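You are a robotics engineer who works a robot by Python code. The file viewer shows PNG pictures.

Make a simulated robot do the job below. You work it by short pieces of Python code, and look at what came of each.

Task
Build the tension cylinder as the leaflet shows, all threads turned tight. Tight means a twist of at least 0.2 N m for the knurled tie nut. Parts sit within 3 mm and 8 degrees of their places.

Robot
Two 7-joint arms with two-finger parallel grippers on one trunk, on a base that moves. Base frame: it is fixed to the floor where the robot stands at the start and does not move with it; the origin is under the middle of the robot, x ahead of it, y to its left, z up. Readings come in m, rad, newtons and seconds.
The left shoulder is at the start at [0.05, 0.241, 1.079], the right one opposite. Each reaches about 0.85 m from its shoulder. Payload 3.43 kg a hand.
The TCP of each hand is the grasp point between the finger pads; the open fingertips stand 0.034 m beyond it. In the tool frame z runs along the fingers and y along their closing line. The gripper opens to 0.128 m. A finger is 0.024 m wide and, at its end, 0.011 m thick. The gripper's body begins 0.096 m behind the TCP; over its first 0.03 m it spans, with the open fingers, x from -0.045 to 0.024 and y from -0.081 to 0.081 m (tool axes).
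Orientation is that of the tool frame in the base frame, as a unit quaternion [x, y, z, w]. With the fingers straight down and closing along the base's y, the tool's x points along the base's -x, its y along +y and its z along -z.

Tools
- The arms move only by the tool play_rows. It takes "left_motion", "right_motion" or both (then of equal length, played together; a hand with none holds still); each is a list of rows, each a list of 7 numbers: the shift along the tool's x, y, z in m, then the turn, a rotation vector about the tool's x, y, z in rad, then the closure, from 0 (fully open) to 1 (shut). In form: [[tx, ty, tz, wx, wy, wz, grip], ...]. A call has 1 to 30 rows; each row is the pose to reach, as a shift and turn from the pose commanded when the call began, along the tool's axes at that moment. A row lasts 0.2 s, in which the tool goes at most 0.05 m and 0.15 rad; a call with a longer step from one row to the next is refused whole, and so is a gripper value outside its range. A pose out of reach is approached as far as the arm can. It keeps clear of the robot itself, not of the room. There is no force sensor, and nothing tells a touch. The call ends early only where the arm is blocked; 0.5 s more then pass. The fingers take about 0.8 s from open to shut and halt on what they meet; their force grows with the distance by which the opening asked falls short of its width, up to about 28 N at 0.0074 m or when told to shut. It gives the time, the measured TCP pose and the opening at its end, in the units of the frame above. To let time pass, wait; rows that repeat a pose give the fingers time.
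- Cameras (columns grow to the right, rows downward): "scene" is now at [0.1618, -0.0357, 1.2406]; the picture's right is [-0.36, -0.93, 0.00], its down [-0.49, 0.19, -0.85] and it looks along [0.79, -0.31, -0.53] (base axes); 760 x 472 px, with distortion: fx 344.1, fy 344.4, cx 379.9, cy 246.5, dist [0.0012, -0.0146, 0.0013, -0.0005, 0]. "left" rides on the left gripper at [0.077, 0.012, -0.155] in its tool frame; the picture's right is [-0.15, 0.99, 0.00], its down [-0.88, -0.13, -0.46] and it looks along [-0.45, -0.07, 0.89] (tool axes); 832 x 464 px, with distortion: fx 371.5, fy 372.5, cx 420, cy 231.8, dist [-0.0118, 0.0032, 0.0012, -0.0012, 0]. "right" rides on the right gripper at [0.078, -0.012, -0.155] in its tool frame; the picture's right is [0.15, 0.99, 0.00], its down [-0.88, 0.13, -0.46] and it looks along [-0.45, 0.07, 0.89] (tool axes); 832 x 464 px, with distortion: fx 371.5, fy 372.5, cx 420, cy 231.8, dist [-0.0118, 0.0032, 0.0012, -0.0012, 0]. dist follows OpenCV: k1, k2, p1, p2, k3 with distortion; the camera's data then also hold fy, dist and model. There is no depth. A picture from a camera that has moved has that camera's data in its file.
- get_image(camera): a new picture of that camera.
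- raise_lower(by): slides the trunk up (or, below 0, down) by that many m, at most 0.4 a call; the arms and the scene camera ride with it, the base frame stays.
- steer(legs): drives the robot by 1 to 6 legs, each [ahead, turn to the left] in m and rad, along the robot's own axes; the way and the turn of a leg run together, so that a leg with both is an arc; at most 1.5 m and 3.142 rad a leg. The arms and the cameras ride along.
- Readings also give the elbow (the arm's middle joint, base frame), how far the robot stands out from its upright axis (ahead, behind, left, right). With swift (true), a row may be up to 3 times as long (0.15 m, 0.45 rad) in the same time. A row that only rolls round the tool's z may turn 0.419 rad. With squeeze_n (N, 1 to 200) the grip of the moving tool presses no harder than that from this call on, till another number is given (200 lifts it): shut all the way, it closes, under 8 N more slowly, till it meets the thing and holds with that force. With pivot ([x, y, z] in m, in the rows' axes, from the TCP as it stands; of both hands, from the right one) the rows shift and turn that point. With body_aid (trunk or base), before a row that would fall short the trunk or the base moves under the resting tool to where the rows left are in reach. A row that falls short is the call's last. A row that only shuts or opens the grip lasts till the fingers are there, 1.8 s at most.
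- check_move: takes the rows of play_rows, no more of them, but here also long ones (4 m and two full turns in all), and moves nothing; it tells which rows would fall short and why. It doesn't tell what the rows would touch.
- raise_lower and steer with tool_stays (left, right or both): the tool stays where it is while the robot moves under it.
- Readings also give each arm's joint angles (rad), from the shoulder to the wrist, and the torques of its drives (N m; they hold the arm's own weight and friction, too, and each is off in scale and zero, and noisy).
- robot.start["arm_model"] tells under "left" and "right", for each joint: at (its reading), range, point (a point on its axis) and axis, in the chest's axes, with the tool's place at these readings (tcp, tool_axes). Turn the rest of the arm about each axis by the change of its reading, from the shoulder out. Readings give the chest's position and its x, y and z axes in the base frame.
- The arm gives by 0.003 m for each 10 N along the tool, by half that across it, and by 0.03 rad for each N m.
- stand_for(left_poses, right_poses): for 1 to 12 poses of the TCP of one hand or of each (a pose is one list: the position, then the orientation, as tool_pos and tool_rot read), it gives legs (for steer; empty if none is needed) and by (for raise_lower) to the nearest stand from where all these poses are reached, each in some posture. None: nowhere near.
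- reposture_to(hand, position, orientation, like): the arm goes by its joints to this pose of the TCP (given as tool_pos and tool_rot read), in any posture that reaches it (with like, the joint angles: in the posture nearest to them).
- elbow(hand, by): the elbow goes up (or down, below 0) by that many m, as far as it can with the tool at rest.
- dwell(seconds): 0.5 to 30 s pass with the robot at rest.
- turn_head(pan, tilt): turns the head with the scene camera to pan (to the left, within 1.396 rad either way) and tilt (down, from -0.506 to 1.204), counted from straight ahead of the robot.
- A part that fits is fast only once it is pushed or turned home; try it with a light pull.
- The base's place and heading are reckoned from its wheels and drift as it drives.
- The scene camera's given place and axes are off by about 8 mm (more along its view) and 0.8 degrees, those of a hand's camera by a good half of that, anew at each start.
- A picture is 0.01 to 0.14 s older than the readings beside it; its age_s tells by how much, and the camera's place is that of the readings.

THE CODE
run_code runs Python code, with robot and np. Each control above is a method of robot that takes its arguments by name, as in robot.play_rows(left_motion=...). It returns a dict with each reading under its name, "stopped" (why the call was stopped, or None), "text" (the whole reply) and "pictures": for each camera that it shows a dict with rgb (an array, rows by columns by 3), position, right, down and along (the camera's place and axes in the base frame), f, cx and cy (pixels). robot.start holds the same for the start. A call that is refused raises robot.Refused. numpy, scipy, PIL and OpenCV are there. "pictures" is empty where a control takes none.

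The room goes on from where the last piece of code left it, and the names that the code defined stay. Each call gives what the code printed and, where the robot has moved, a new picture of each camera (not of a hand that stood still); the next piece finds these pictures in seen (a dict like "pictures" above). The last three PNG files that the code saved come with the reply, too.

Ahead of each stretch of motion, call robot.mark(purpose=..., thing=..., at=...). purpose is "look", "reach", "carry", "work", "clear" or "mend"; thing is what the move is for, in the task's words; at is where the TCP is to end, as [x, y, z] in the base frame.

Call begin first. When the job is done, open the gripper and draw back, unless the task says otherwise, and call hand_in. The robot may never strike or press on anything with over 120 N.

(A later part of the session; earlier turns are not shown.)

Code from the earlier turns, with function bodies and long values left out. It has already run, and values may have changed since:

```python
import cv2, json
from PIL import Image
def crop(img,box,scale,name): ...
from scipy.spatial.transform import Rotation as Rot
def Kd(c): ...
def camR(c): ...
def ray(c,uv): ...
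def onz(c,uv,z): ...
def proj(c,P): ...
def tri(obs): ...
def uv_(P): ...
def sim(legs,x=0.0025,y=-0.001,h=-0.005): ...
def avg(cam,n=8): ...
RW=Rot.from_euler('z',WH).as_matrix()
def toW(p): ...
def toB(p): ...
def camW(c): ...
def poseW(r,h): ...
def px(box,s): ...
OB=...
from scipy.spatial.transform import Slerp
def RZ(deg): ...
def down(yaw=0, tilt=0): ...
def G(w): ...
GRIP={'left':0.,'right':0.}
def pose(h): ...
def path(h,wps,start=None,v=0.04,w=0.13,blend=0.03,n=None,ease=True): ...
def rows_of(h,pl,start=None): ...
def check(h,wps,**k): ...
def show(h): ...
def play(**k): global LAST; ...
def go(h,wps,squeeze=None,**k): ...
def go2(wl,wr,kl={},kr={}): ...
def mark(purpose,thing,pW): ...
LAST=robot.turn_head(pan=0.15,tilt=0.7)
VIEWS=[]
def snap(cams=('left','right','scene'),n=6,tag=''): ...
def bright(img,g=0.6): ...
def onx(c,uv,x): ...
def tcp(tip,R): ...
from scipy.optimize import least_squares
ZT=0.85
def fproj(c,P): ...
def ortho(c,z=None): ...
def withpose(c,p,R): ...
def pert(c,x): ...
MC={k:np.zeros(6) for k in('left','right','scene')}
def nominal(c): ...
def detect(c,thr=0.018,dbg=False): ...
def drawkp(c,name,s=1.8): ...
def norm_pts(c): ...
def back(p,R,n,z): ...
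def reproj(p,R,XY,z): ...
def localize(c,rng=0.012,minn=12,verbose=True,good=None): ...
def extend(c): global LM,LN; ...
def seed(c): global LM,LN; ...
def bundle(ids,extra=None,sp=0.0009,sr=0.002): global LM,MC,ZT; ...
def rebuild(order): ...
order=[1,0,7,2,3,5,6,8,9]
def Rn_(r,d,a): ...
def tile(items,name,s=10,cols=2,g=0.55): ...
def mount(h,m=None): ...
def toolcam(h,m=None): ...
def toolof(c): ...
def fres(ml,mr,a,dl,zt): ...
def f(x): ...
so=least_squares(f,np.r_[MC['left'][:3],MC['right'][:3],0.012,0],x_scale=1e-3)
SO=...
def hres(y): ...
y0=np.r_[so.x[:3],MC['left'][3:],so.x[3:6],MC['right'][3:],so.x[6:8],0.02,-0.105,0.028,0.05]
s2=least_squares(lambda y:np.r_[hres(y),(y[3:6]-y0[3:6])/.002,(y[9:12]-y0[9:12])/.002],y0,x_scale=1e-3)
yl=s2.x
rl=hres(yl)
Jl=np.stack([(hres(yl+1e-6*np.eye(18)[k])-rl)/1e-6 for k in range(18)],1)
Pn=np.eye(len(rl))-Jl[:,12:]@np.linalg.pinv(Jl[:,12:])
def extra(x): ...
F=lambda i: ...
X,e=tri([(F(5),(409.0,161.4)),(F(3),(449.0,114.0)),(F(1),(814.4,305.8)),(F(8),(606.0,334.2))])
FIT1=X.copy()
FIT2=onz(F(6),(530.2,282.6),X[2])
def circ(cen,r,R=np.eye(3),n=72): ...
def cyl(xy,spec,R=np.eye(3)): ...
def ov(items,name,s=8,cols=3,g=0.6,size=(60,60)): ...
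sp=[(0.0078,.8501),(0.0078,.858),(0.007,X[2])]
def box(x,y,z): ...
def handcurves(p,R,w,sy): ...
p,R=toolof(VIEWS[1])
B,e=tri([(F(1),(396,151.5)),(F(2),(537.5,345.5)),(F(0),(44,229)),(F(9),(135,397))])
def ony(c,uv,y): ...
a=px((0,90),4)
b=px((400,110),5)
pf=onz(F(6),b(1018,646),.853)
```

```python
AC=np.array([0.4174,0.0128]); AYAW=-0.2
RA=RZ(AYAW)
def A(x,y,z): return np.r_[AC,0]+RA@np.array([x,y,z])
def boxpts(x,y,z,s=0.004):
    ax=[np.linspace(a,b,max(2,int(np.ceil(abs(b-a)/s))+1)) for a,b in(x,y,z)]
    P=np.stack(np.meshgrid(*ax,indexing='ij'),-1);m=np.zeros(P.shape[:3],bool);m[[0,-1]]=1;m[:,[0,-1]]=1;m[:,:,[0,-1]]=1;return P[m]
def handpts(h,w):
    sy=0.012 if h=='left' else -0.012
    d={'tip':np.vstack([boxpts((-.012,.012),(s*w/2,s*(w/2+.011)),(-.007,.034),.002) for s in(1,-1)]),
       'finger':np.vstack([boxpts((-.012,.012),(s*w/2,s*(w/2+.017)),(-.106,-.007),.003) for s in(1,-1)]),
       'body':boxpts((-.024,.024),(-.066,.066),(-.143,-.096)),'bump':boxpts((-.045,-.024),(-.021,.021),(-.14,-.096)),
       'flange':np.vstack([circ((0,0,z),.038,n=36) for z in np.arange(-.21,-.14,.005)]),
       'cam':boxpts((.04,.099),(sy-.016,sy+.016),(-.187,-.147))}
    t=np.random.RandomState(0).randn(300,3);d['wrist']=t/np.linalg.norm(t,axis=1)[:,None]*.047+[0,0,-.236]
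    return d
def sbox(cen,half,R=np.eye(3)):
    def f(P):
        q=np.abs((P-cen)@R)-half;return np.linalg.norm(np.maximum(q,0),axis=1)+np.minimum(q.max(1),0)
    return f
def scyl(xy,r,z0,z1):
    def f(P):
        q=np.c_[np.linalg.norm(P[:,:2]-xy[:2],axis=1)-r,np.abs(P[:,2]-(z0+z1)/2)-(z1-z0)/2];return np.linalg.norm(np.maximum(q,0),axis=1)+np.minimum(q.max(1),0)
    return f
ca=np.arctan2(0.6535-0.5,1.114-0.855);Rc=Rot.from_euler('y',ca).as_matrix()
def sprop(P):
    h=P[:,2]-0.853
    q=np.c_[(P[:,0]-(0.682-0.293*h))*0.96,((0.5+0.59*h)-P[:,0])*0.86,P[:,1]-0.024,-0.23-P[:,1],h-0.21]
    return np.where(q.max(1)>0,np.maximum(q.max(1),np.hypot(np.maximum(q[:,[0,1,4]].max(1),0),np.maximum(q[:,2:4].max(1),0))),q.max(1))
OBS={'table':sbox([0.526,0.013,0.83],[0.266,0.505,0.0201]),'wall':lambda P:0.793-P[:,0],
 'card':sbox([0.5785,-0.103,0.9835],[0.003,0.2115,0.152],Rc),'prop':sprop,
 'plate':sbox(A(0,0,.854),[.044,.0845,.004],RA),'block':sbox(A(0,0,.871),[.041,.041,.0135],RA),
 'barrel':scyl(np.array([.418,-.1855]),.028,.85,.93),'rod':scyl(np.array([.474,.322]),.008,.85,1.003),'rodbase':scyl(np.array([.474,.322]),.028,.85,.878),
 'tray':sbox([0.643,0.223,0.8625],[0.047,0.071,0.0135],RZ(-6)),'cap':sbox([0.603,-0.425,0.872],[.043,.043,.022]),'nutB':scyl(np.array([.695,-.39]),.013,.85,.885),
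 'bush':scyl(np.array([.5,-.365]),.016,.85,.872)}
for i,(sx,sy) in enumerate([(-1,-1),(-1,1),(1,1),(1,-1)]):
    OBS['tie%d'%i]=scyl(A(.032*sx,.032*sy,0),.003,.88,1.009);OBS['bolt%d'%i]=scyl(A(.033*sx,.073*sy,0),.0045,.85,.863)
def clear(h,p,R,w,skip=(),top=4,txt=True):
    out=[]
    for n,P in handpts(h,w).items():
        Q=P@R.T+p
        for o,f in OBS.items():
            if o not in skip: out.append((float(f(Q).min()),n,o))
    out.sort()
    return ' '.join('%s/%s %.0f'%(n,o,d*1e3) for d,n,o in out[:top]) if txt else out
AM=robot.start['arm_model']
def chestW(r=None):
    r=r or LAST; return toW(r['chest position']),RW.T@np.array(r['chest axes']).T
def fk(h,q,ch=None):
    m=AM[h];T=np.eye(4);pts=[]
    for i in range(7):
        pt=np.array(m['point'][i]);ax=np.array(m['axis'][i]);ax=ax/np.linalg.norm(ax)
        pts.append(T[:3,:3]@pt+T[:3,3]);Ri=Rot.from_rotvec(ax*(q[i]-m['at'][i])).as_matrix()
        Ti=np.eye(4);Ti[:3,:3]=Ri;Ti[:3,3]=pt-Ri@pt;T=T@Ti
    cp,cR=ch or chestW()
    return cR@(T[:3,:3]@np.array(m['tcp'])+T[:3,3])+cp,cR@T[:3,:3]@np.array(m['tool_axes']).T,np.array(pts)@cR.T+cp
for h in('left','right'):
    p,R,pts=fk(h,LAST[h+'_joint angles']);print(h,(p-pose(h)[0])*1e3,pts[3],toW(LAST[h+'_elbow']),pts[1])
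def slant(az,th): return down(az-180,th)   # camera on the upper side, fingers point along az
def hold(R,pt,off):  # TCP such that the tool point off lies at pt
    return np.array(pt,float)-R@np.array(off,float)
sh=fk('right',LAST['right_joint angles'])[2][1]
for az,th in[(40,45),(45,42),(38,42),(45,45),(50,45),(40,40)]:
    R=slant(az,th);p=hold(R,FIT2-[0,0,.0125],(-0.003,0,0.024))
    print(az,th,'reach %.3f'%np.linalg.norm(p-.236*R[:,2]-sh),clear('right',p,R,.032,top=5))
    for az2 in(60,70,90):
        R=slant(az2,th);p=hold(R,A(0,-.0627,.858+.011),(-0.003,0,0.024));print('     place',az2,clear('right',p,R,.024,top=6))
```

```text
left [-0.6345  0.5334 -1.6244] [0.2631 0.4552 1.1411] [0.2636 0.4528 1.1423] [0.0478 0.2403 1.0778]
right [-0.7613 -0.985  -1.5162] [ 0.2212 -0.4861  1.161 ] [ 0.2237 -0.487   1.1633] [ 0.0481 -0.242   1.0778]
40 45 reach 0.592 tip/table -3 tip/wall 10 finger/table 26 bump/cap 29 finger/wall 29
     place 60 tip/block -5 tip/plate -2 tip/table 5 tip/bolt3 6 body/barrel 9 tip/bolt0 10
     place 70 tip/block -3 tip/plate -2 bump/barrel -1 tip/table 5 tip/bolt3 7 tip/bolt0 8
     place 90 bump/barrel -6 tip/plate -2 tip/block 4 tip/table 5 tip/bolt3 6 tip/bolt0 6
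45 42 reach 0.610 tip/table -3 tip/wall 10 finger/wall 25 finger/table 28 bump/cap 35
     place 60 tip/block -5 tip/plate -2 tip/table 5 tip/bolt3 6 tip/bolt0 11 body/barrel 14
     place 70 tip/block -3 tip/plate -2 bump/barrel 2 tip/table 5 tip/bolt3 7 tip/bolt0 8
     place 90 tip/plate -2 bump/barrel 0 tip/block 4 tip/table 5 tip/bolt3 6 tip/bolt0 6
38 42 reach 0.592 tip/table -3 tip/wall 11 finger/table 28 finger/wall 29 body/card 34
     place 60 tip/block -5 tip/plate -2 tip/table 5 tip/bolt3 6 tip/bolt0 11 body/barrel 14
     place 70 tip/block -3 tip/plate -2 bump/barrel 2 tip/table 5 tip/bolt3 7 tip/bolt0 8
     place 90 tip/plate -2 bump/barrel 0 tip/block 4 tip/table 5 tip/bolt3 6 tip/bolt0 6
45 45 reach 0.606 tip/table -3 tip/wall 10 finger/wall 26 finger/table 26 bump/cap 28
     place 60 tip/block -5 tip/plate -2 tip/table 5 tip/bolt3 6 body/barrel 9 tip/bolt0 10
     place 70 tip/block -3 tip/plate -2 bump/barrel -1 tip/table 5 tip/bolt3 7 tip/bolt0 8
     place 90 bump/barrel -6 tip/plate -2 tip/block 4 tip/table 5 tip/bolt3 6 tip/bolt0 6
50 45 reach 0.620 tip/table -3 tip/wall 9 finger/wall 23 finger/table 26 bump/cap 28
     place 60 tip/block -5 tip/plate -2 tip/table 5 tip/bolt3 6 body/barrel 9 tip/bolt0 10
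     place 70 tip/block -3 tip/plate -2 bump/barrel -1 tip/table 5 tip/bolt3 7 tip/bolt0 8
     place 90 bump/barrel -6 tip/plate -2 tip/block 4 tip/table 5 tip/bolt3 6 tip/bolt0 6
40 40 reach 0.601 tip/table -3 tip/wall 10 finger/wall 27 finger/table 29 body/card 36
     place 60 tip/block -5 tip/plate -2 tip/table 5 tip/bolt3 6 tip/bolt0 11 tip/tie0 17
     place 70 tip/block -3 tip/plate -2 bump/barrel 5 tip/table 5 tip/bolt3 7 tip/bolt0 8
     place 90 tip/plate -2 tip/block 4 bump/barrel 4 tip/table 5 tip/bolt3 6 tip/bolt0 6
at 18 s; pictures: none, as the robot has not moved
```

```python
def slantgrasp(base,az,th,back=0.002,z0=0.004):
    R=slant(az,th);d=np.array([np.cos(np.radians(az)),np.sin(np.radians(az)),0])
    return hold(R,np.array(base)-back*d+[0,0,z0],(-.012,0,.034)),R
B2=np.r_[FIT2[:2],ZT]
for az,th in[(35,39),(38,40),(33,38),(36,41)]:
    p,R=slantgrasp(B2,az,th)
    print(az,th,'reach %.3f'%np.linalg.norm(p-.236*R[:,2]-sh),clear('right',p,R,.032,skip=('table',),top=5),'| pre',clear('right',p-0.045*R[:,2],R,.032,skip=('table',),top=3))
    for az2 in(80,85,90):
        p,R=slantgrasp(A(0,-.0627,.858),az2,th);print('     place',az2,clear('right',p,R,.022,top=6))
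pg,Rg=slantgrasp(B2,36,40)
wr=[((0.56,-0.50,1.02),down(-70,10),None),((0.635,-0.425,0.985),down(-130,33),None),(pg-0.045*Rg[:,2],Rg,G(0.032))]
pl=path('right',wr);print(len(pl))
for p,R,g in pl[::2]+pl[-1:]: print(p,clear('right',p,R,.128*(1-g),top=3))
print(check('right',wr))
```

```text
35 39 reach 0.591 tip/wall 12 body/card 27 finger/wall 30 cam/card 30 flange/card 30 | pre body/card -0 cam/card 15 flange/card 30
     place 80 tip/block 2 tip/plate 4 tip/bolt3 8 tip/bolt0 9 tip/table 12 bump/barrel 12
     place 85 tip/block 3 tip/plate 4 tip/bolt3 8 tip/bolt0 9 tip/table 12 bump/barrel 12
     place 90 tip/plate 4 tip/block 5 tip/bolt0 8 tip/bolt3 8 tip/table 12 bump/barrel 12
38 40 reach 0.595 tip/wall 12 finger/wall 29 body/card 30 cam/card 32 flange/card 38 | pre body/card 6 cam/card 19 tip/wall 35
     place 80 tip/block 2 tip/plate 4 tip/bolt3 8 tip/bolt0 9 bump/barrel 10 tip/table 12
     place 85 tip/block 4 tip/plate 4 tip/bolt3 8 tip/bolt0 9 bump/barrel 10 tip/table 12
     place 90 tip/plate 4 tip/block 5 tip/bolt0 8 tip/bolt3 8 bump/barrel 10 tip/table 12
33 38 reach 0.589 tip/wall 12 flange/card 25 body/card 27 wrist/card 27 cam/card 29 | pre body/card -2 cam/card 12 flange/card 25
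     place 80 tip/block 1 tip/plate 4 tip/bolt3 8 tip/bolt0 10 tip/table 12 tip/tie0 14
     place 85 tip/block 3 tip/plate 4 tip/bolt3 8 tip/bolt0 9 tip/table 12 tip/tie0 14
     place 90 tip/plate 4 tip/block 5 tip/bolt0 8 tip/bolt3 8 tip/table 12 bump/barrel 14
36 41 reach 0.588 tip/wall 12 body/card 27 cam/card 30 finger/wall 31 flange/card 35 | pre body/card 3 cam/card 16 flange/card 36
     place 80 tip/block 2 tip/plate 4 tip/bolt3 8 bump/barrel 8 tip/bolt0 9 tip/table 12
     place 85 tip/block 4 tip/plate 4 tip/bolt3 8 bump/barrel 8 tip/bolt0 9 tip/table 12
     place 90 tip/plate 4 tip/block 6 tip/bolt0 8 tip/bolt3 8 bump/barrel 8 tip/table 12
24
[ 0.5404 -0.47    1.0647] tip/card 133 tip/cap 137 finger/card 138
[ 0.5443 -0.4759  1.0559] tip/cap 129 tip/card 138 body/card 139
[ 0.5483 -0.482   1.0467] tip/cap 120 tip/card 140 body/card 140
[ 0.5523 -0.4882  1.0375] tip/cap 111 body/card 138 tip/card 144
[ 0.5565 -0.494   1.0284] tip/cap 102 finger/cap 142 tip/table 144
[ 0.5648 -0.4926  1.0196] tip/cap 92 finger/cap 133 tip/table 134
[ 0.5787 -0.4813  1.0113] tip/cap 82 finger/cap 123 tip/table 124
[ 0.5957 -0.4643  1.0033] tip/cap 72 finger/cap 110 tip/table 116
[ 0.6128 -0.4472  0.9954] tip/cap 64 tip/nutB 100 tip/card 100
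[ 0.63   -0.4299  0.9873] tip/cap 58 tip/nutB 84 tip/card 88
[ 0.6664 -0.3872  0.9608] tip/cap 38 tip/nutB 41 body/card 55
[ 0.7091 -0.3358  0.9279] body/card 7 cam/card 19 tip/nutB 40
[ 0.7164 -0.3271  0.9223] body/card 2 cam/card 16 flange/card 34
right hand would fall short: row 10, 11, 12, 13, 14, 15, 16, 17 (row 10: the arm is stretched; short by 0.006 m and 0.105 rad; another posture of the arm reaches the last pose; with body_aid the robot looks for a place from which the rows are in reach)
at 18 s; pictures: scene
```

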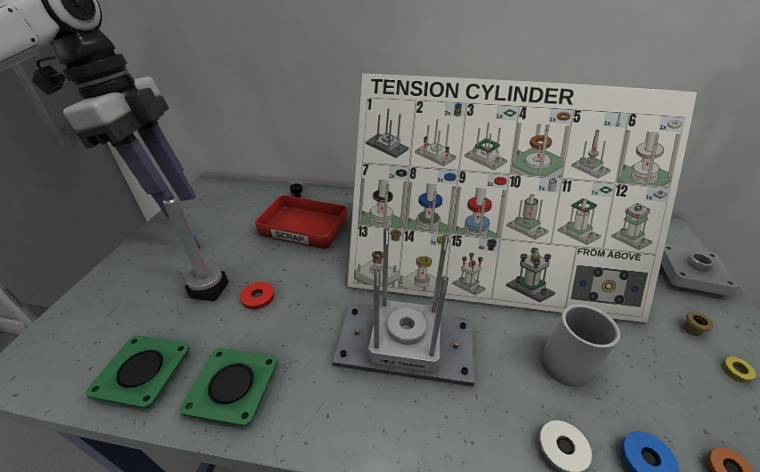

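```python
def via(p0,R0,p1,R1,off,n,g0=None,g1=None,Rmid=None,v=None):
    """waypoints that move the tool point off on a straight line"""
    off=np.array(off,float);a=p0+R0@off;b=p1+R1@off
    Rs=[R0]+(Rmid or [])+[R1];sl=Slerp(np.linspace(0,1,len(Rs)),Rot.from_matrix(np.array(Rs)));out=[]
    for t in np.arange(1,n+1)/n:
        R=sl(t).as_matrix();out.append((a+(b-a)*t-R@off,R,None if g1 is None else g0+(g1-g0)*t)+(() if v is None else (v,)))
    return out
def audit(h,wps,skip=(),**k):
    pl=path(h,wps,**k);res=[]
    for i,(p,R,g) in enumerate(pl):
        res+=[(d,n,o,i) for d,n,o in clear(h,p,R,.128*(1-g),skip=skip,txt=False)[:4]]
    res.sort();seen_=set();o=[]
    for d,n,ob,i in res:
        if (n,ob) not in seen_: seen_.add((n,ob));o.append('%s/%s %.0f@%d'%(n,ob,d*1e3,i))
    t=check(h,wps,**k);print(h,len(pl),'rows:',' '.join(o[:6]),'|',t)
    return t.startswith('every row')
pg2,Rg2=slantgrasp(B2,38,40)
WR=(0,0,-.236)
p0,R0=pose('right')
pa=pg2+[-0.03,-0.055,0.045]
Rm=RZ(20)@down(0,-26)@Rot.from_euler('z',90,degrees=True).as_matrix()
wr=via(p0,R0,pa,Rg2,WR,8,GRIP['right'],G(.032),[Rm])+[(pg2+[0,0,0.028],Rg2,None,0.025)]
okr=audit('right',wr,w=0.145)
Rg1=down(-90,-12);B1=np.r_[FIT1[:2],ZT]
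pg1=hold(Rg1,B1+[0,0,0.0062],(0.002,0,0.034))
wl=[(pg1+[0,0,0.03],Rg1,G(0.032))]
okl=audit('left',wl)
```

```text
right 23 rows: tip/wall 12@22 body/card 15@21 cam/card 20@22 tip/cap 22@14 tip/nutB 26@17 finger/wall 29@22 | every row is in reach
left 2 rows: tip/table 34@1 tip/rodbase 45@1 body/rod 60@1 tip/rod 64@1 | every row is in reach
at 18 s; pictures: scene
```

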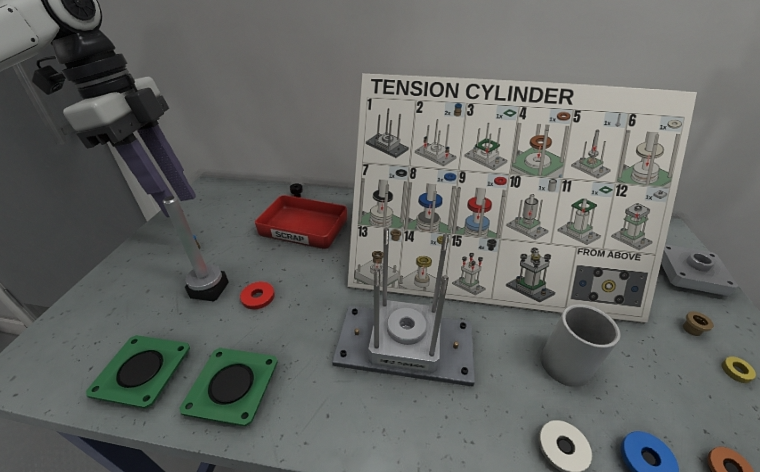

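```python
mark('reach','the two fittings',pa)
r=go2(wl,wr[:-1],kr=dict(w=0.145))
def look(cams,n=4,tag='',add=True):
    S=snap(cams,n,tag)
    for k,c in S.items():
        detect(c)
        if localize(c) is not None and len(c['m'][0])>=15:
            if add: extend(c)
        else: c.pop('fit',None)
        if k!='scene':
            p,R=toolof(c);p2,R2=c['tool'];print('  tool by camera',p,'minus reading',np.round((p-p2)*1e3,1),np.round(Rot.from_matrix(R@R2.T).as_rotvec()*1e3,1))
    return S
def err(h,p,R,c=None):
    q,Q=toolof(c) if c is not None else pose(h)
    print(h,'err mm',np.round((q-p)*1e3,1),'mrad',np.round(Rot.from_matrix(Q@R.T).as_rotvec()*1e3,1))
S=look(('left','right'))
err('left',wl[-1][0],Rg1,S['left']);err('right',pa,Rg2,S['right'])
```

```text
left W [0.553  0.3921 0.9204] ypr [-89.89 -11.93   0.05] w 0.0321 q [1.812, 0.883, -1.756, 1.051, 1.906, -1.614, -1.4] tau [13.7, -0.52, 5.75, -1.12, 0.12, 0.07, -0.03] stopped None chest 1.0775
right W [ 0.7092 -0.3646  0.9323] ypr [-142.18   40.33   -0.14] w 0.032 q [1.562, 0.738, -1.382, 0.737, -1.253, 1.147, -0.744] tau [14.86, -0.62, 6.22, 1.39, 0.38, -0.44, -0.07] stopped None chest 1.0775
{'left': 10, 'right': 11}
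view 10 left n 200 / 230 rms px 0.18 dpos mm [ 1.2 -0.4 -0.1] drot mrad [ 1.8 -0.5  0.6]
  tool by camera [0.5538 0.3906 0.9211] minus reading [ 0.8 -1.5  0.7] [ 1.2  1.7 -1.8]
view 11 right n 31 / 91 rms px 0.26 dpos mm [ 0.5 -1.1  0.5] drot mrad [-1.2  0.2 -1.1]
  tool by camera [ 0.7089 -0.3658  0.9338] minus reading [-0.4 -1.2  1.5] [-2.8  0.3 -1.9]
left err mm [0.9 0.  1.2] mrad [2.3 0.9 0.3]
right err mm [-1.3 -0.3  1. ] mrad [ 2.2 -3.1 -3.5]
at 23 s; pictures: scene, right, left
```

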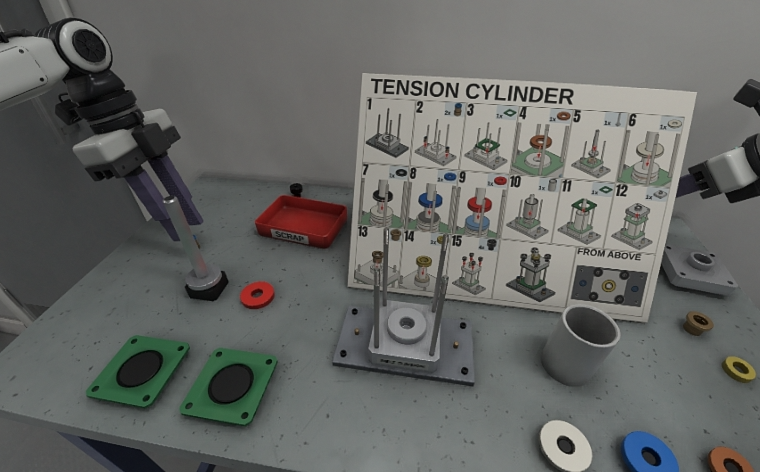

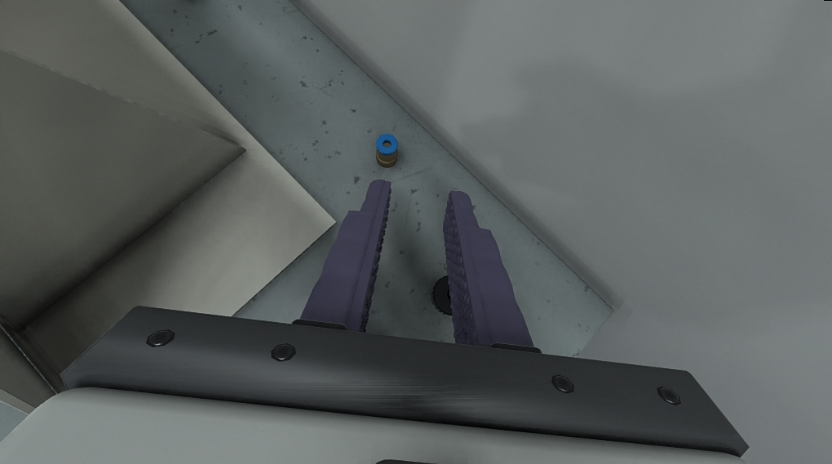

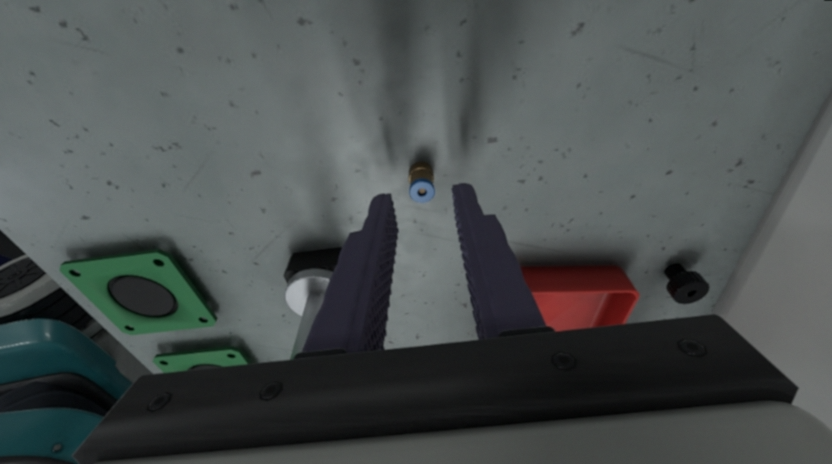

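```python
FS=[(0.0075,0),(0.0075,.008),(0.0072,.0233)]
def fitc(b,R=np.eye(3)): return [circ(np.array(b)+R[:,2]*z,r,R) for r,z in FS]+[[np.array(b)+R[:,2]*.0233]]
ov([(S['left'],B1+[0,0,.012],fitc(B1)),(S['right'],B2+[0,0,.012],fitc(B2))],'a.png',s=12,size=(50,50))
def go2(wl,wr,kl={},kr={},**ex):
    n=max(len(path('left',wl,**kl)),len(path('right',wr,**kr)))
    assert n<=30,n
    return play(left_motion=rows_of('left',path('left',wl,n=n,**kl),kl.get('start')),right_motion=rows_of('right',path('right',wr,n=n,**kr),kr.get('start')),**ex)
wl=[(pg1,Rg1,None,0.012)];wr=[(pg2+[-0.002,-0.002,0.028],Rg2,None,0.02),(pg2,Rg2,None,0.01)]
print(audit('left',wl),audit('right',wr,blend=0.008))
```

```text
left 4 rows: tip/table 4@3 tip/rodbase 44@3 finger/table 44@3 finger/rodbase 51@3 body/rod 59@1 tip/rod 65@0 | every row is in reach
right 8 rows: tip/table 4@7 tip/wall 12@7 body/card 13@2 cam/card 21@3 finger/wall 29@7 tip/nutB 32@0 | every row is in reach
True True
at 23 s; pictures: scene, a.png
```

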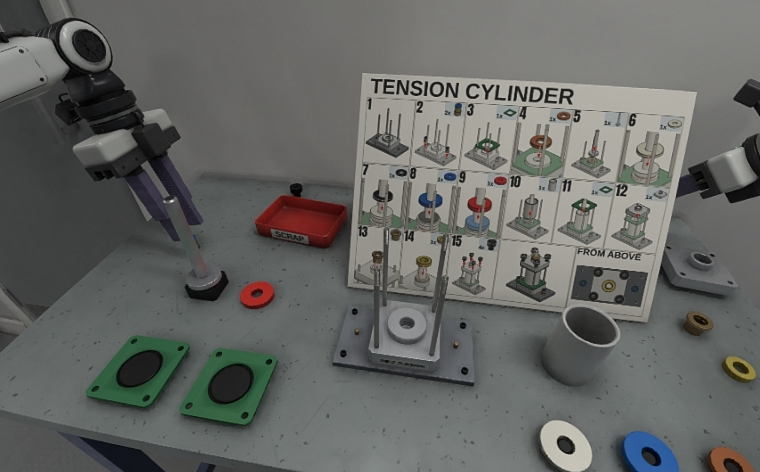

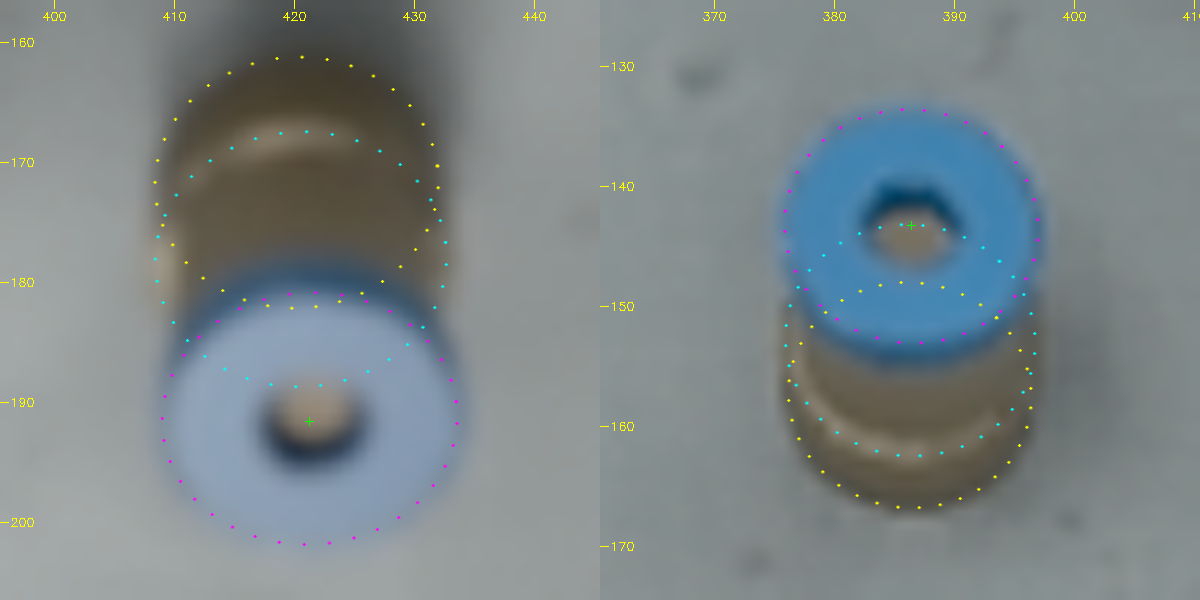

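```python
def plays(pls,starts={},tail={},**ex):
    k={}
    for h,pl in pls.items():
        rr=rows_of(h,pl,starts.get(h))
        for g in tail.get(h,[]): rr.append(rr[-1][:6]+[g])
        k[h+'_motion']=rr
    return play(**k,**ex)
sl,sr=toolof(S['left']),toolof(S['right'])
mark('reach','the two fittings',pg2)
pr=path('right',wr,start=sr,blend=0.008);pl=path('left',wl,start=sl,n=len(pr))
r=plays({'left':pl,'right':pr},{'left':sl,'right':sr},{'left':[1.],'right':[1.]})
S=look(('left','right'))
err('left',pg1,Rg1,S['left']);err('right',pg2,Rg2,S['right'])
ov([(S['left'],B1+[0,0,.012],fitc(B1)),(S['right'],B2+[0,0,.012],fitc(B2))],'a.png',s=10,size=(70,70))
```

```text
left W [0.5525 0.3912 0.8895] ypr [-89.89 -11.93   0.05] w 0.0143 q [1.751, 0.904, -1.751, 1.087, 1.89, -1.553, -1.396] tau [13.46, -0.59, 5.7, -0.96, 0.11, 0.05, -0.05] stopped None chest 1.0775
right W [ 0.7398 -0.3092  0.8856] ypr [-141.99   40.21    0.05] w 0.0151 q [1.492, 0.572, -1.386, 0.611, -1.269, 1.047, -0.747] tau [16.46, 0.04, 5.85, 2.14, 0.28, -0.53, -0.01] stopped None chest 1.0775
{'left': 12, 'right': 13}
view 12 left n 192 / 207 rms px 0.20 dpos mm [ 0.2 -0.4  0.4] drot mrad [ 0.4 -0.4 -0.6]
  tool by camera [0.5521 0.3897 0.8897] minus reading [-0.4 -1.5  0.2] [ 1.3  1.8 -1.9]
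view 13 right n 52 / 66 rms px 0.31 dpos mm [-0.3 -0.9  0. ] drot mrad [-2.4  2.6 -0.9]
  tool by camera [ 0.7393 -0.3106  0.8873] minus reading [-0.5 -1.5  1.7] [ 0.   4.1 -1. ]
left err mm [-0.8 -0.9 -0.3] mrad [2.4 0.9 0.2]
right err mm [-0.8 -0.2 -0.5] mrad [ 1.8  0.9 -1.4]
at 25 s; pictures: scene, right, left, a.png
```

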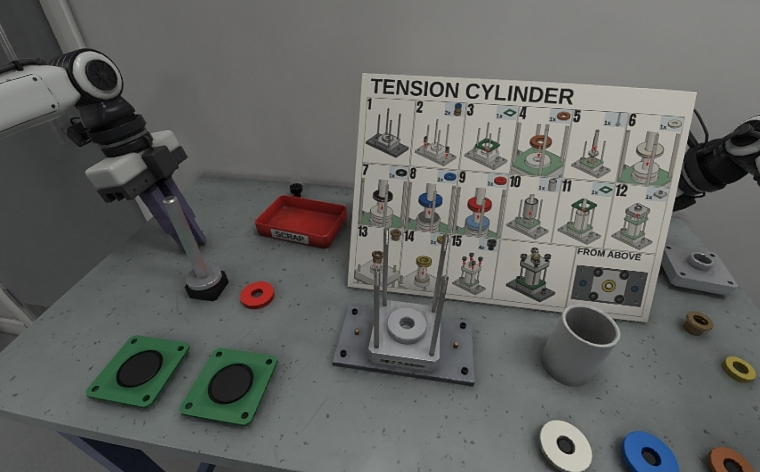

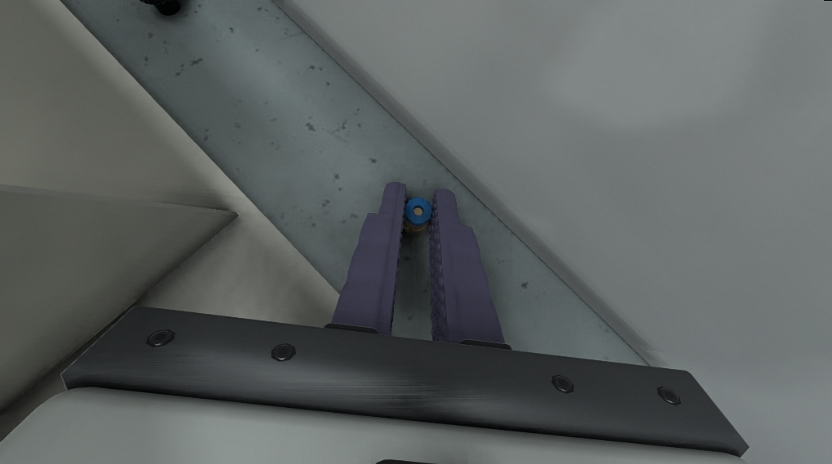

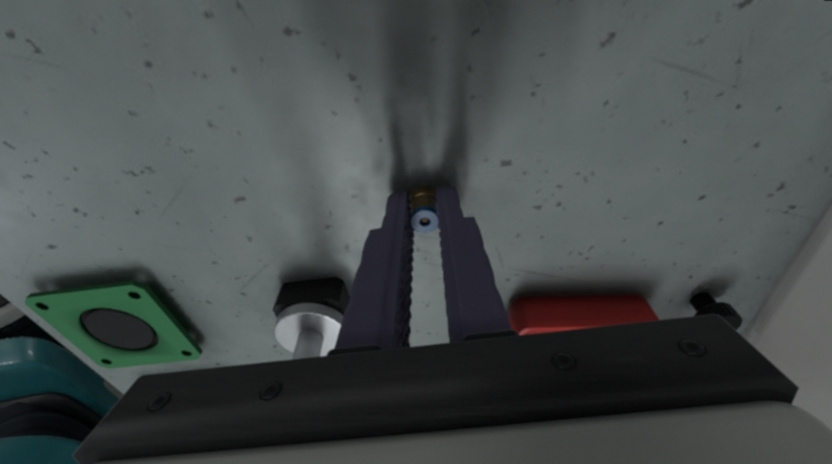

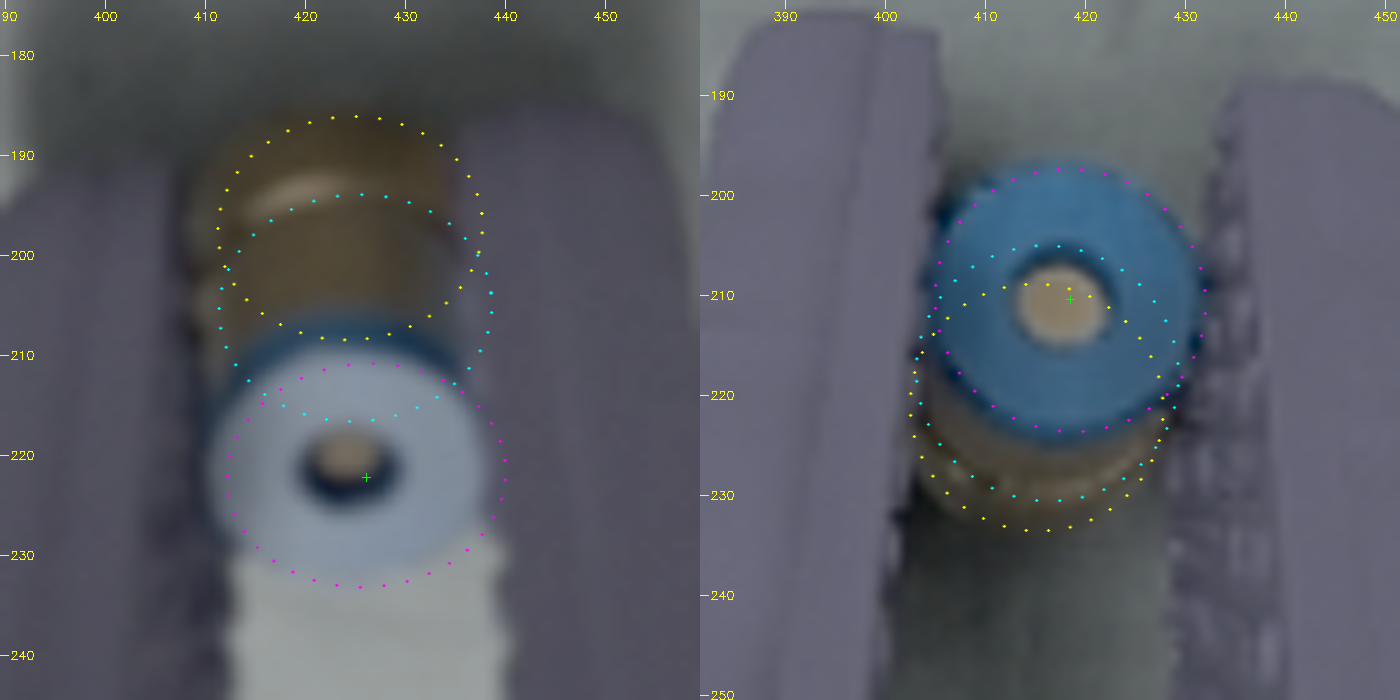

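```python
HELD={}
def sethold(h,c,pW,RWo=np.eye(3)):
    p,R=toolof(c);HELD[h]=(R.T@(np.array(pW)-p),R.T@RWo);print(h,'in hand',HELD[h][0]*1e3)
def held(h,c):
    p,R=toolof(c);return p+R@HELD[h][0],R@HELD[h][1]
def tool_for(h,pW,RWo):
    R=RWo@HELD[h][1].T;return np.array(pW)-R@HELD[h][0],R
for h,u in(('left',(424.4,221.5)),('right',(417.7,210.3))):
    t=onz(S[h]['fit'],u,ZT+.0233);sethold(h,S[h],t-[0,0,.0233])
STL=A(0,.0627,.858);STR=A(0,-.0627,.858);print(STL,STR)
sl,sr=toolof(S['left']),toolof(S['right'])
pL,RL=tool_for('left',STL+[0,0,.030],RZ(0));pR,RR=tool_for('right',STR+[0,0,.022],RZ(86-38))
wl=[(sl[0]+[0,0,.06],None,None,.02),(np.array([.535,.27,.96]),RL,None),(pL+[.01,.05,.03],RL,None),(pL,RL,None,.02)]
wr=[(sr[0]+[-.002,-.002,.026],None,None,.015),(pa,Rg2,None,.025),(np.array([.56,-.39,.99]),Rg2,None),(np.array([.44,-.22,1.0]),RZ(35)@Rg2,None),(pR+[0,-.025,.04],RR,None),(pR,RR,None,.02)]
print(audit('left',wl,start=sl),audit('right',wr,start=sr,blend=0.02))
```

```text
left in hand [ 4.6514  0.0403 39.4529]
right in hand [-12.1534  -0.0734  38.3882]
[0.4176 0.0755 0.858 ] [ 0.4172 -0.0499  0.858 ]
left 15 rows: tip/table 10@0 tip/block 14@14 tip/tie1 23@14 tip/tie2 23@14 bump/tie2 25@14 finger/rod 41@5 | every row is in reach
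right 21 rows: tip/table 8@0 body/card 14@2 tip/block 14@20 tip/barrel 20@15 tip/card 21@10 tip/tie3 22@20 | every row is in reach
True True
at 25 s; pictures: scene
```

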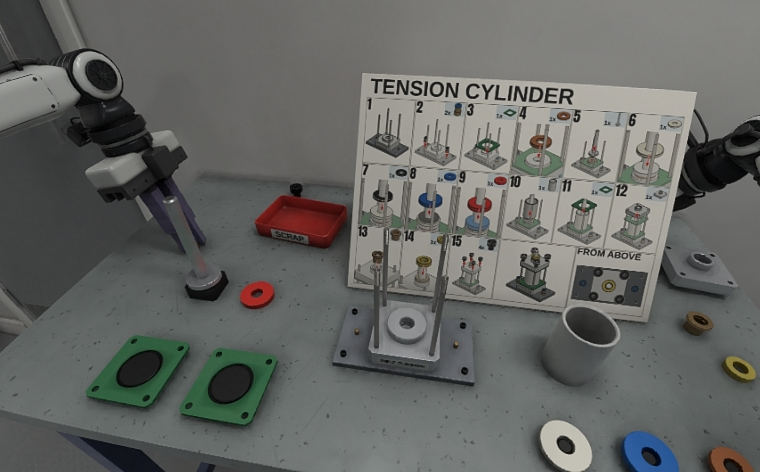

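```python
WID={'left':0.,'right':0.}
def audit(h,wps,skip=(),**k):
    pl=path(h,wps,**k);res=[];wmin=LAST[h+'_gripper_width'] if GRIP[h]>.97 else 0
    for i,(p,R,g) in enumerate(pl):
        res+=[(d,n,o,i) for d,n,o in clear(h,p,R,max(wmin,.128*(1-g)),skip=skip,txt=False)[:4]]
    res.sort();seen_=set();o=[]
    for d,n,ob,i in res:
        if (n,ob) not in seen_: seen_.add((n,ob));o.append('%s/%s %.0f@%d'%(n,ob,d*1e3,i))
    t=check(h,wps,**k);print(h,len(pl),'rows:',' '.join(o[:6]),'|',t)
    return t.startswith('every row')
pL,RL=tool_for('left',STL+[0,0,.015],RZ(0));pR,RR=tool_for('right',STR+[0,0,.015],RZ(86-38))
wl=[(sl[0]+[0,0,.06],None,None,.02),(np.array([.535,.27,.96]),RL,None),(pL+[.005,.03,.04],RL,None),(pL,RL,None,.015)]
wr=[(sr[0]+[-.002,-.002,.026],None,None,.015),(pa,Rg2,None,.025),(np.array([.56,-.41,.99]),Rg2,None),(np.array([.44,-.23,1.005]),RZ(35)@Rg2,None),(pR+[0,-.025,.05],RR,None),(pR,RR,None,.015)]
if audit('left',wl,start=sl) and audit('right',wr,start=sr,blend=0.02):
    mark('carry','the two fittings',pL)
    r=go2(wl,wr,dict(start=sl),dict(start=sr,blend=.02))
    S=look(('left','right','scene'))
    for h,T in(('left',STL),('right',STR)):
        b,Rb=held(h,S[h]);print(h,'fitting minus stud',(b-T)*1e3,'axis',Rb[:,2])
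    ov([(S[h],held(h,S[h])[0],fitc(*held(h,S[h]))+[circ(T,.003),circ(T+[0,0,.008],.003)]) for h,T in(('left',STL),('right',STR))],'a.png',s=9,size=(80,80))
    ov([(S['scene'],held(h,S[h])[0],fitc(*held(h,S[h]))[::2]+[circ(T,.003)]) for h,T in(('left',STL),('right',STR))],'b.png',s=12,size=(50,50))
```

```text
left 16 rows: tip/block 6@15 tip/table 10@0 bump/tie2 14@15 bump/tie1 14@15 tip/bolt1 17@15 tip/tie2 20@14 | every row is in reach
right 23 rows: tip/table 8@0 tip/block 9@22 body/card 14@2 tip/tie0 17@22 tip/tie3 17@22 tip/bolt3 18@22 | every row is in reach
left W [0.4168 0.081  0.9126] ypr [-90.01 -12.15   0.2 ] w 0.0142 q [1.876, 0.627, -1.754, 1.895, 1.873, -1.292, -0.346] tau [12.09, 0.68, 6.27, -1.81, -0.1, 0.32, 0.0] stopped None chest 1.087
right W [ 0.4164 -0.0649  0.9102] ypr [-94.32  39.86  -0.31] w 0.0151 q [1.478, 0.906, -1.445, 2.014, -1.3, 1.009, -0.471] tau [10.37, 0.83, 8.14, 1.05, 0.16, -0.65, 0.03] stopped None chest 1.087
{'left': 14, 'right': 15, 'scene': 16}
view 14 left n 86 / 111 rms px 0.33 dpos mm [ 1.   0.8 -0.4] drot mrad [-0.9 -0.6 -0.6]
  tool by camera [0.4176 0.0798 0.9133] minus reading [ 0.7 -1.3  0.7] [-0.4  2.7 -0.3]
view 15 right n 88 / 98 rms px 0.17 dpos mm [-0.3 -2.2 -0.7] drot mrad [-0.3 -0.5 -0.1]
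  tool by camera [ 0.418  -0.0652  0.9105] minus reading [ 1.5 -0.3  0.3] [-1.4 -0.9  0.7]
view 16 scene n 228 / 245 rms px 0.13 dpos mm [ 0.2 -0.   0. ] drot mrad [-0.2 -0.2  0.3]
left fitting minus stud [ 0.0183  0.4958 15.729 ] axis [-0.0017  0.0054  1.    ]
right fitting minus stud [ 1.6876 -0.1096 15.2271] axis [0.0015 0.0042 1.    ]
at 30 s; pictures: scene, right, left, a.png, b.png
```

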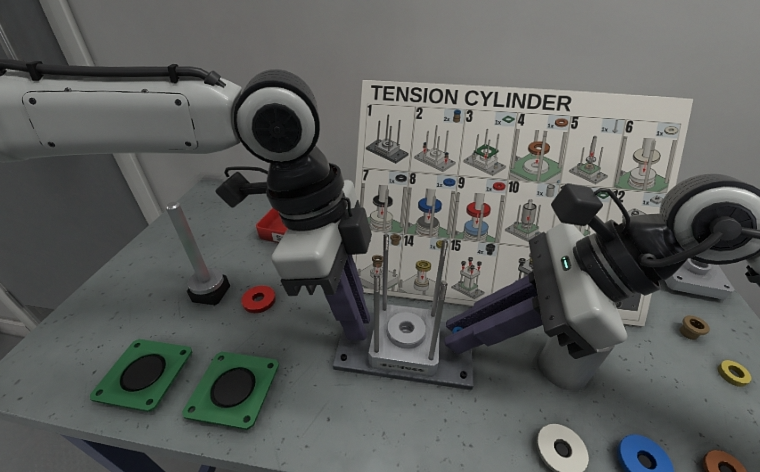

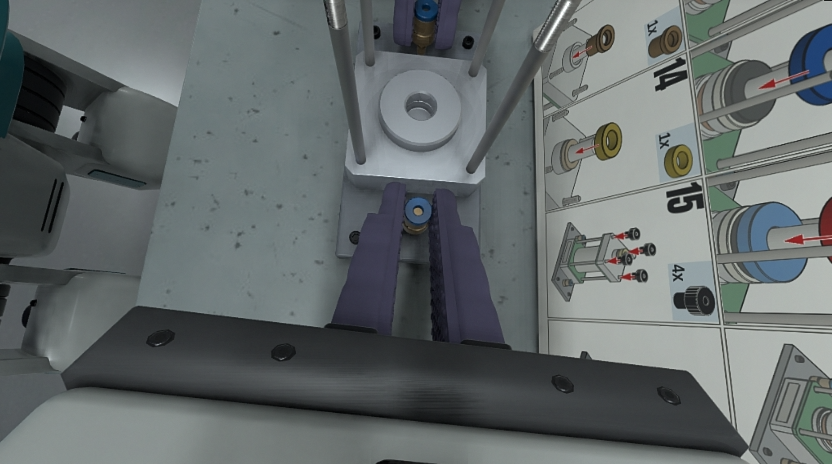

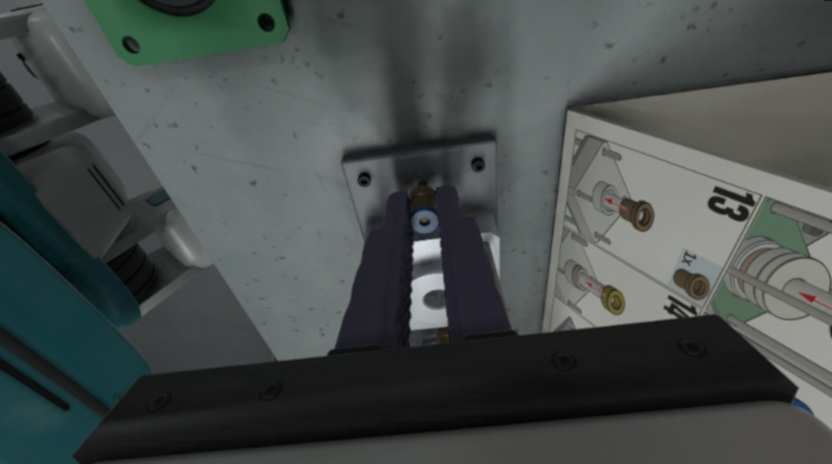

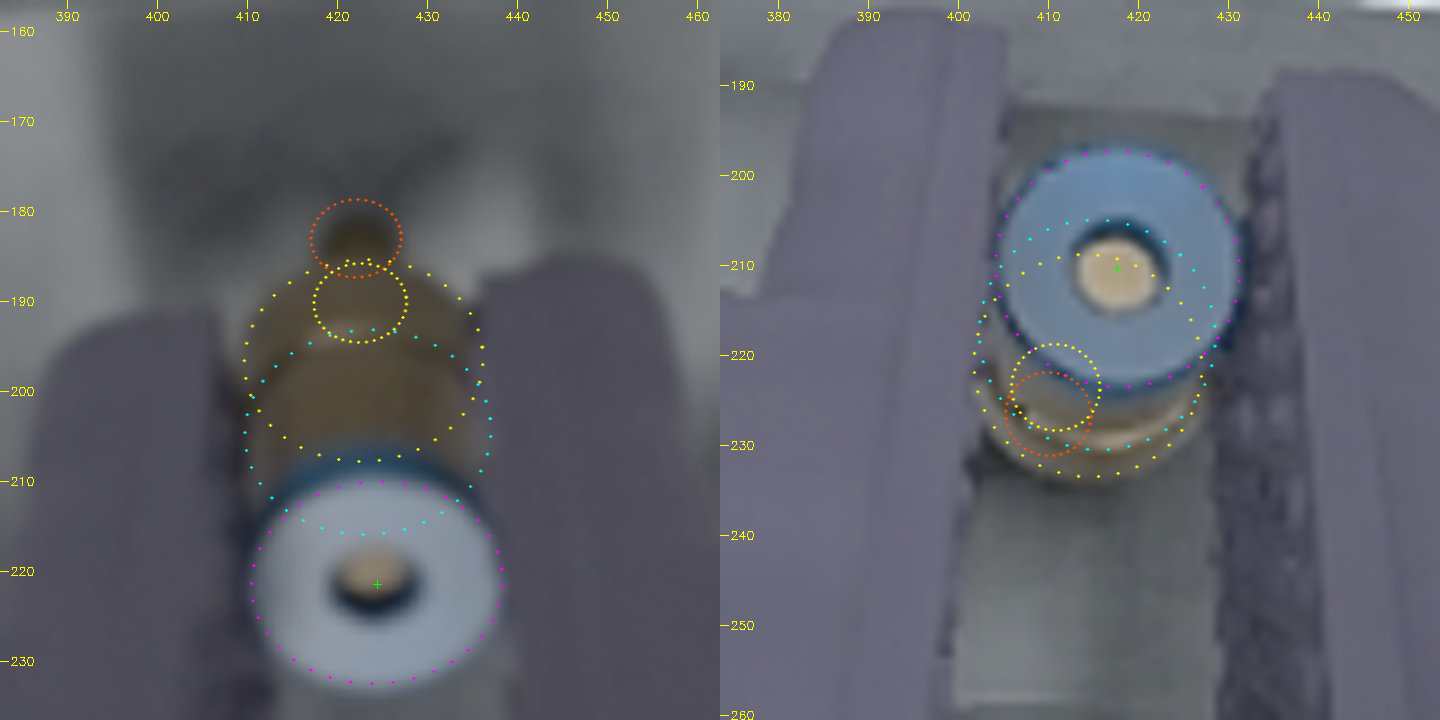

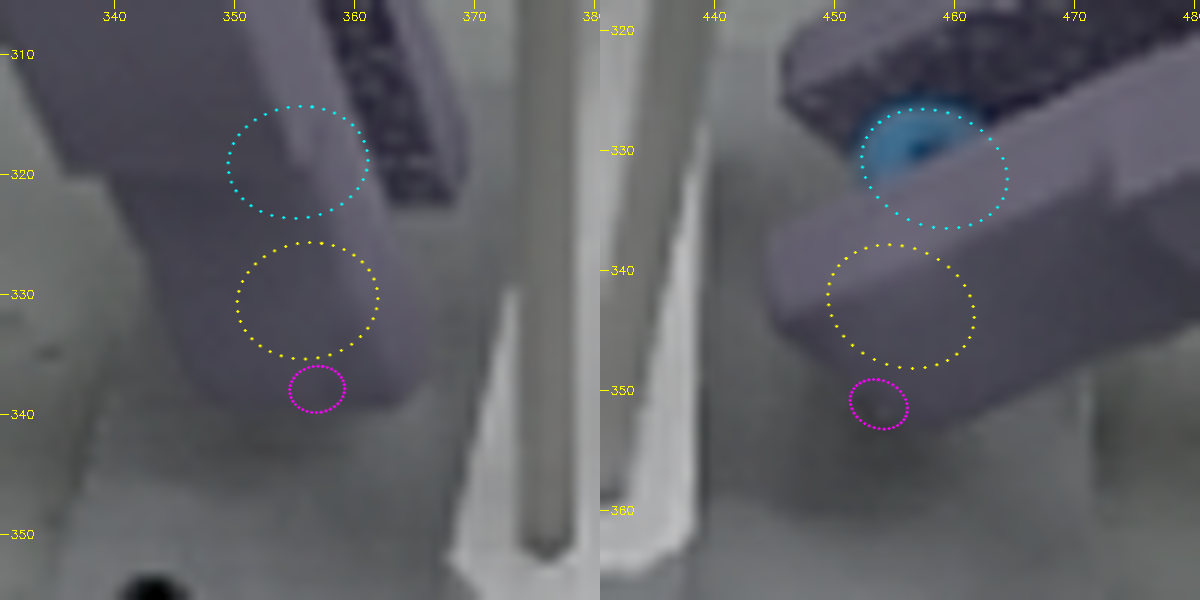

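```python
def fixt(top=True):
    L=[circ(A(0,0,.8948),.0235),circ(A(0,0,.8948),.009)]
    for sx in(1,-1):
        for sy in(1,-1):
            L.append(circ(A(.032*sx,.032*sy,.8845),.003,n=24))
            L.append(circ(A(.033*sx,.073*sy,.8628),.0042,n=24))
            if top: L.append(circ(A(.032*sx,.032*sy,1.009),.003,n=24))
    return L
ov([(S['right'],(418,130),fixt()+fitc(*held('left',S['left'])))],'a.png',s=5,size=(200,260),g=.8)
ov([(S['left'],(420,175),fixt())],'b.png',s=7,size=(170,90),g=.6)
ov([(S['scene'],(405,315),fixt())],'c.png',s=7,size=(160,170),g=.7)
print(tri([(S['right']['fit'],(417.7,210.3)),(S['scene']['fit'],(457.3,330.0))]),held('right',S['right'])[0]+[0,0,.0233])
```

```text
(array([ 0.4194, -0.0493,  0.8976]), [array([ 1.1, -1.6]), array([0.7, 0.6])]) [ 0.4189 -0.05    0.8965]
at 30 s; pictures: a.png, b.png, c.png
```

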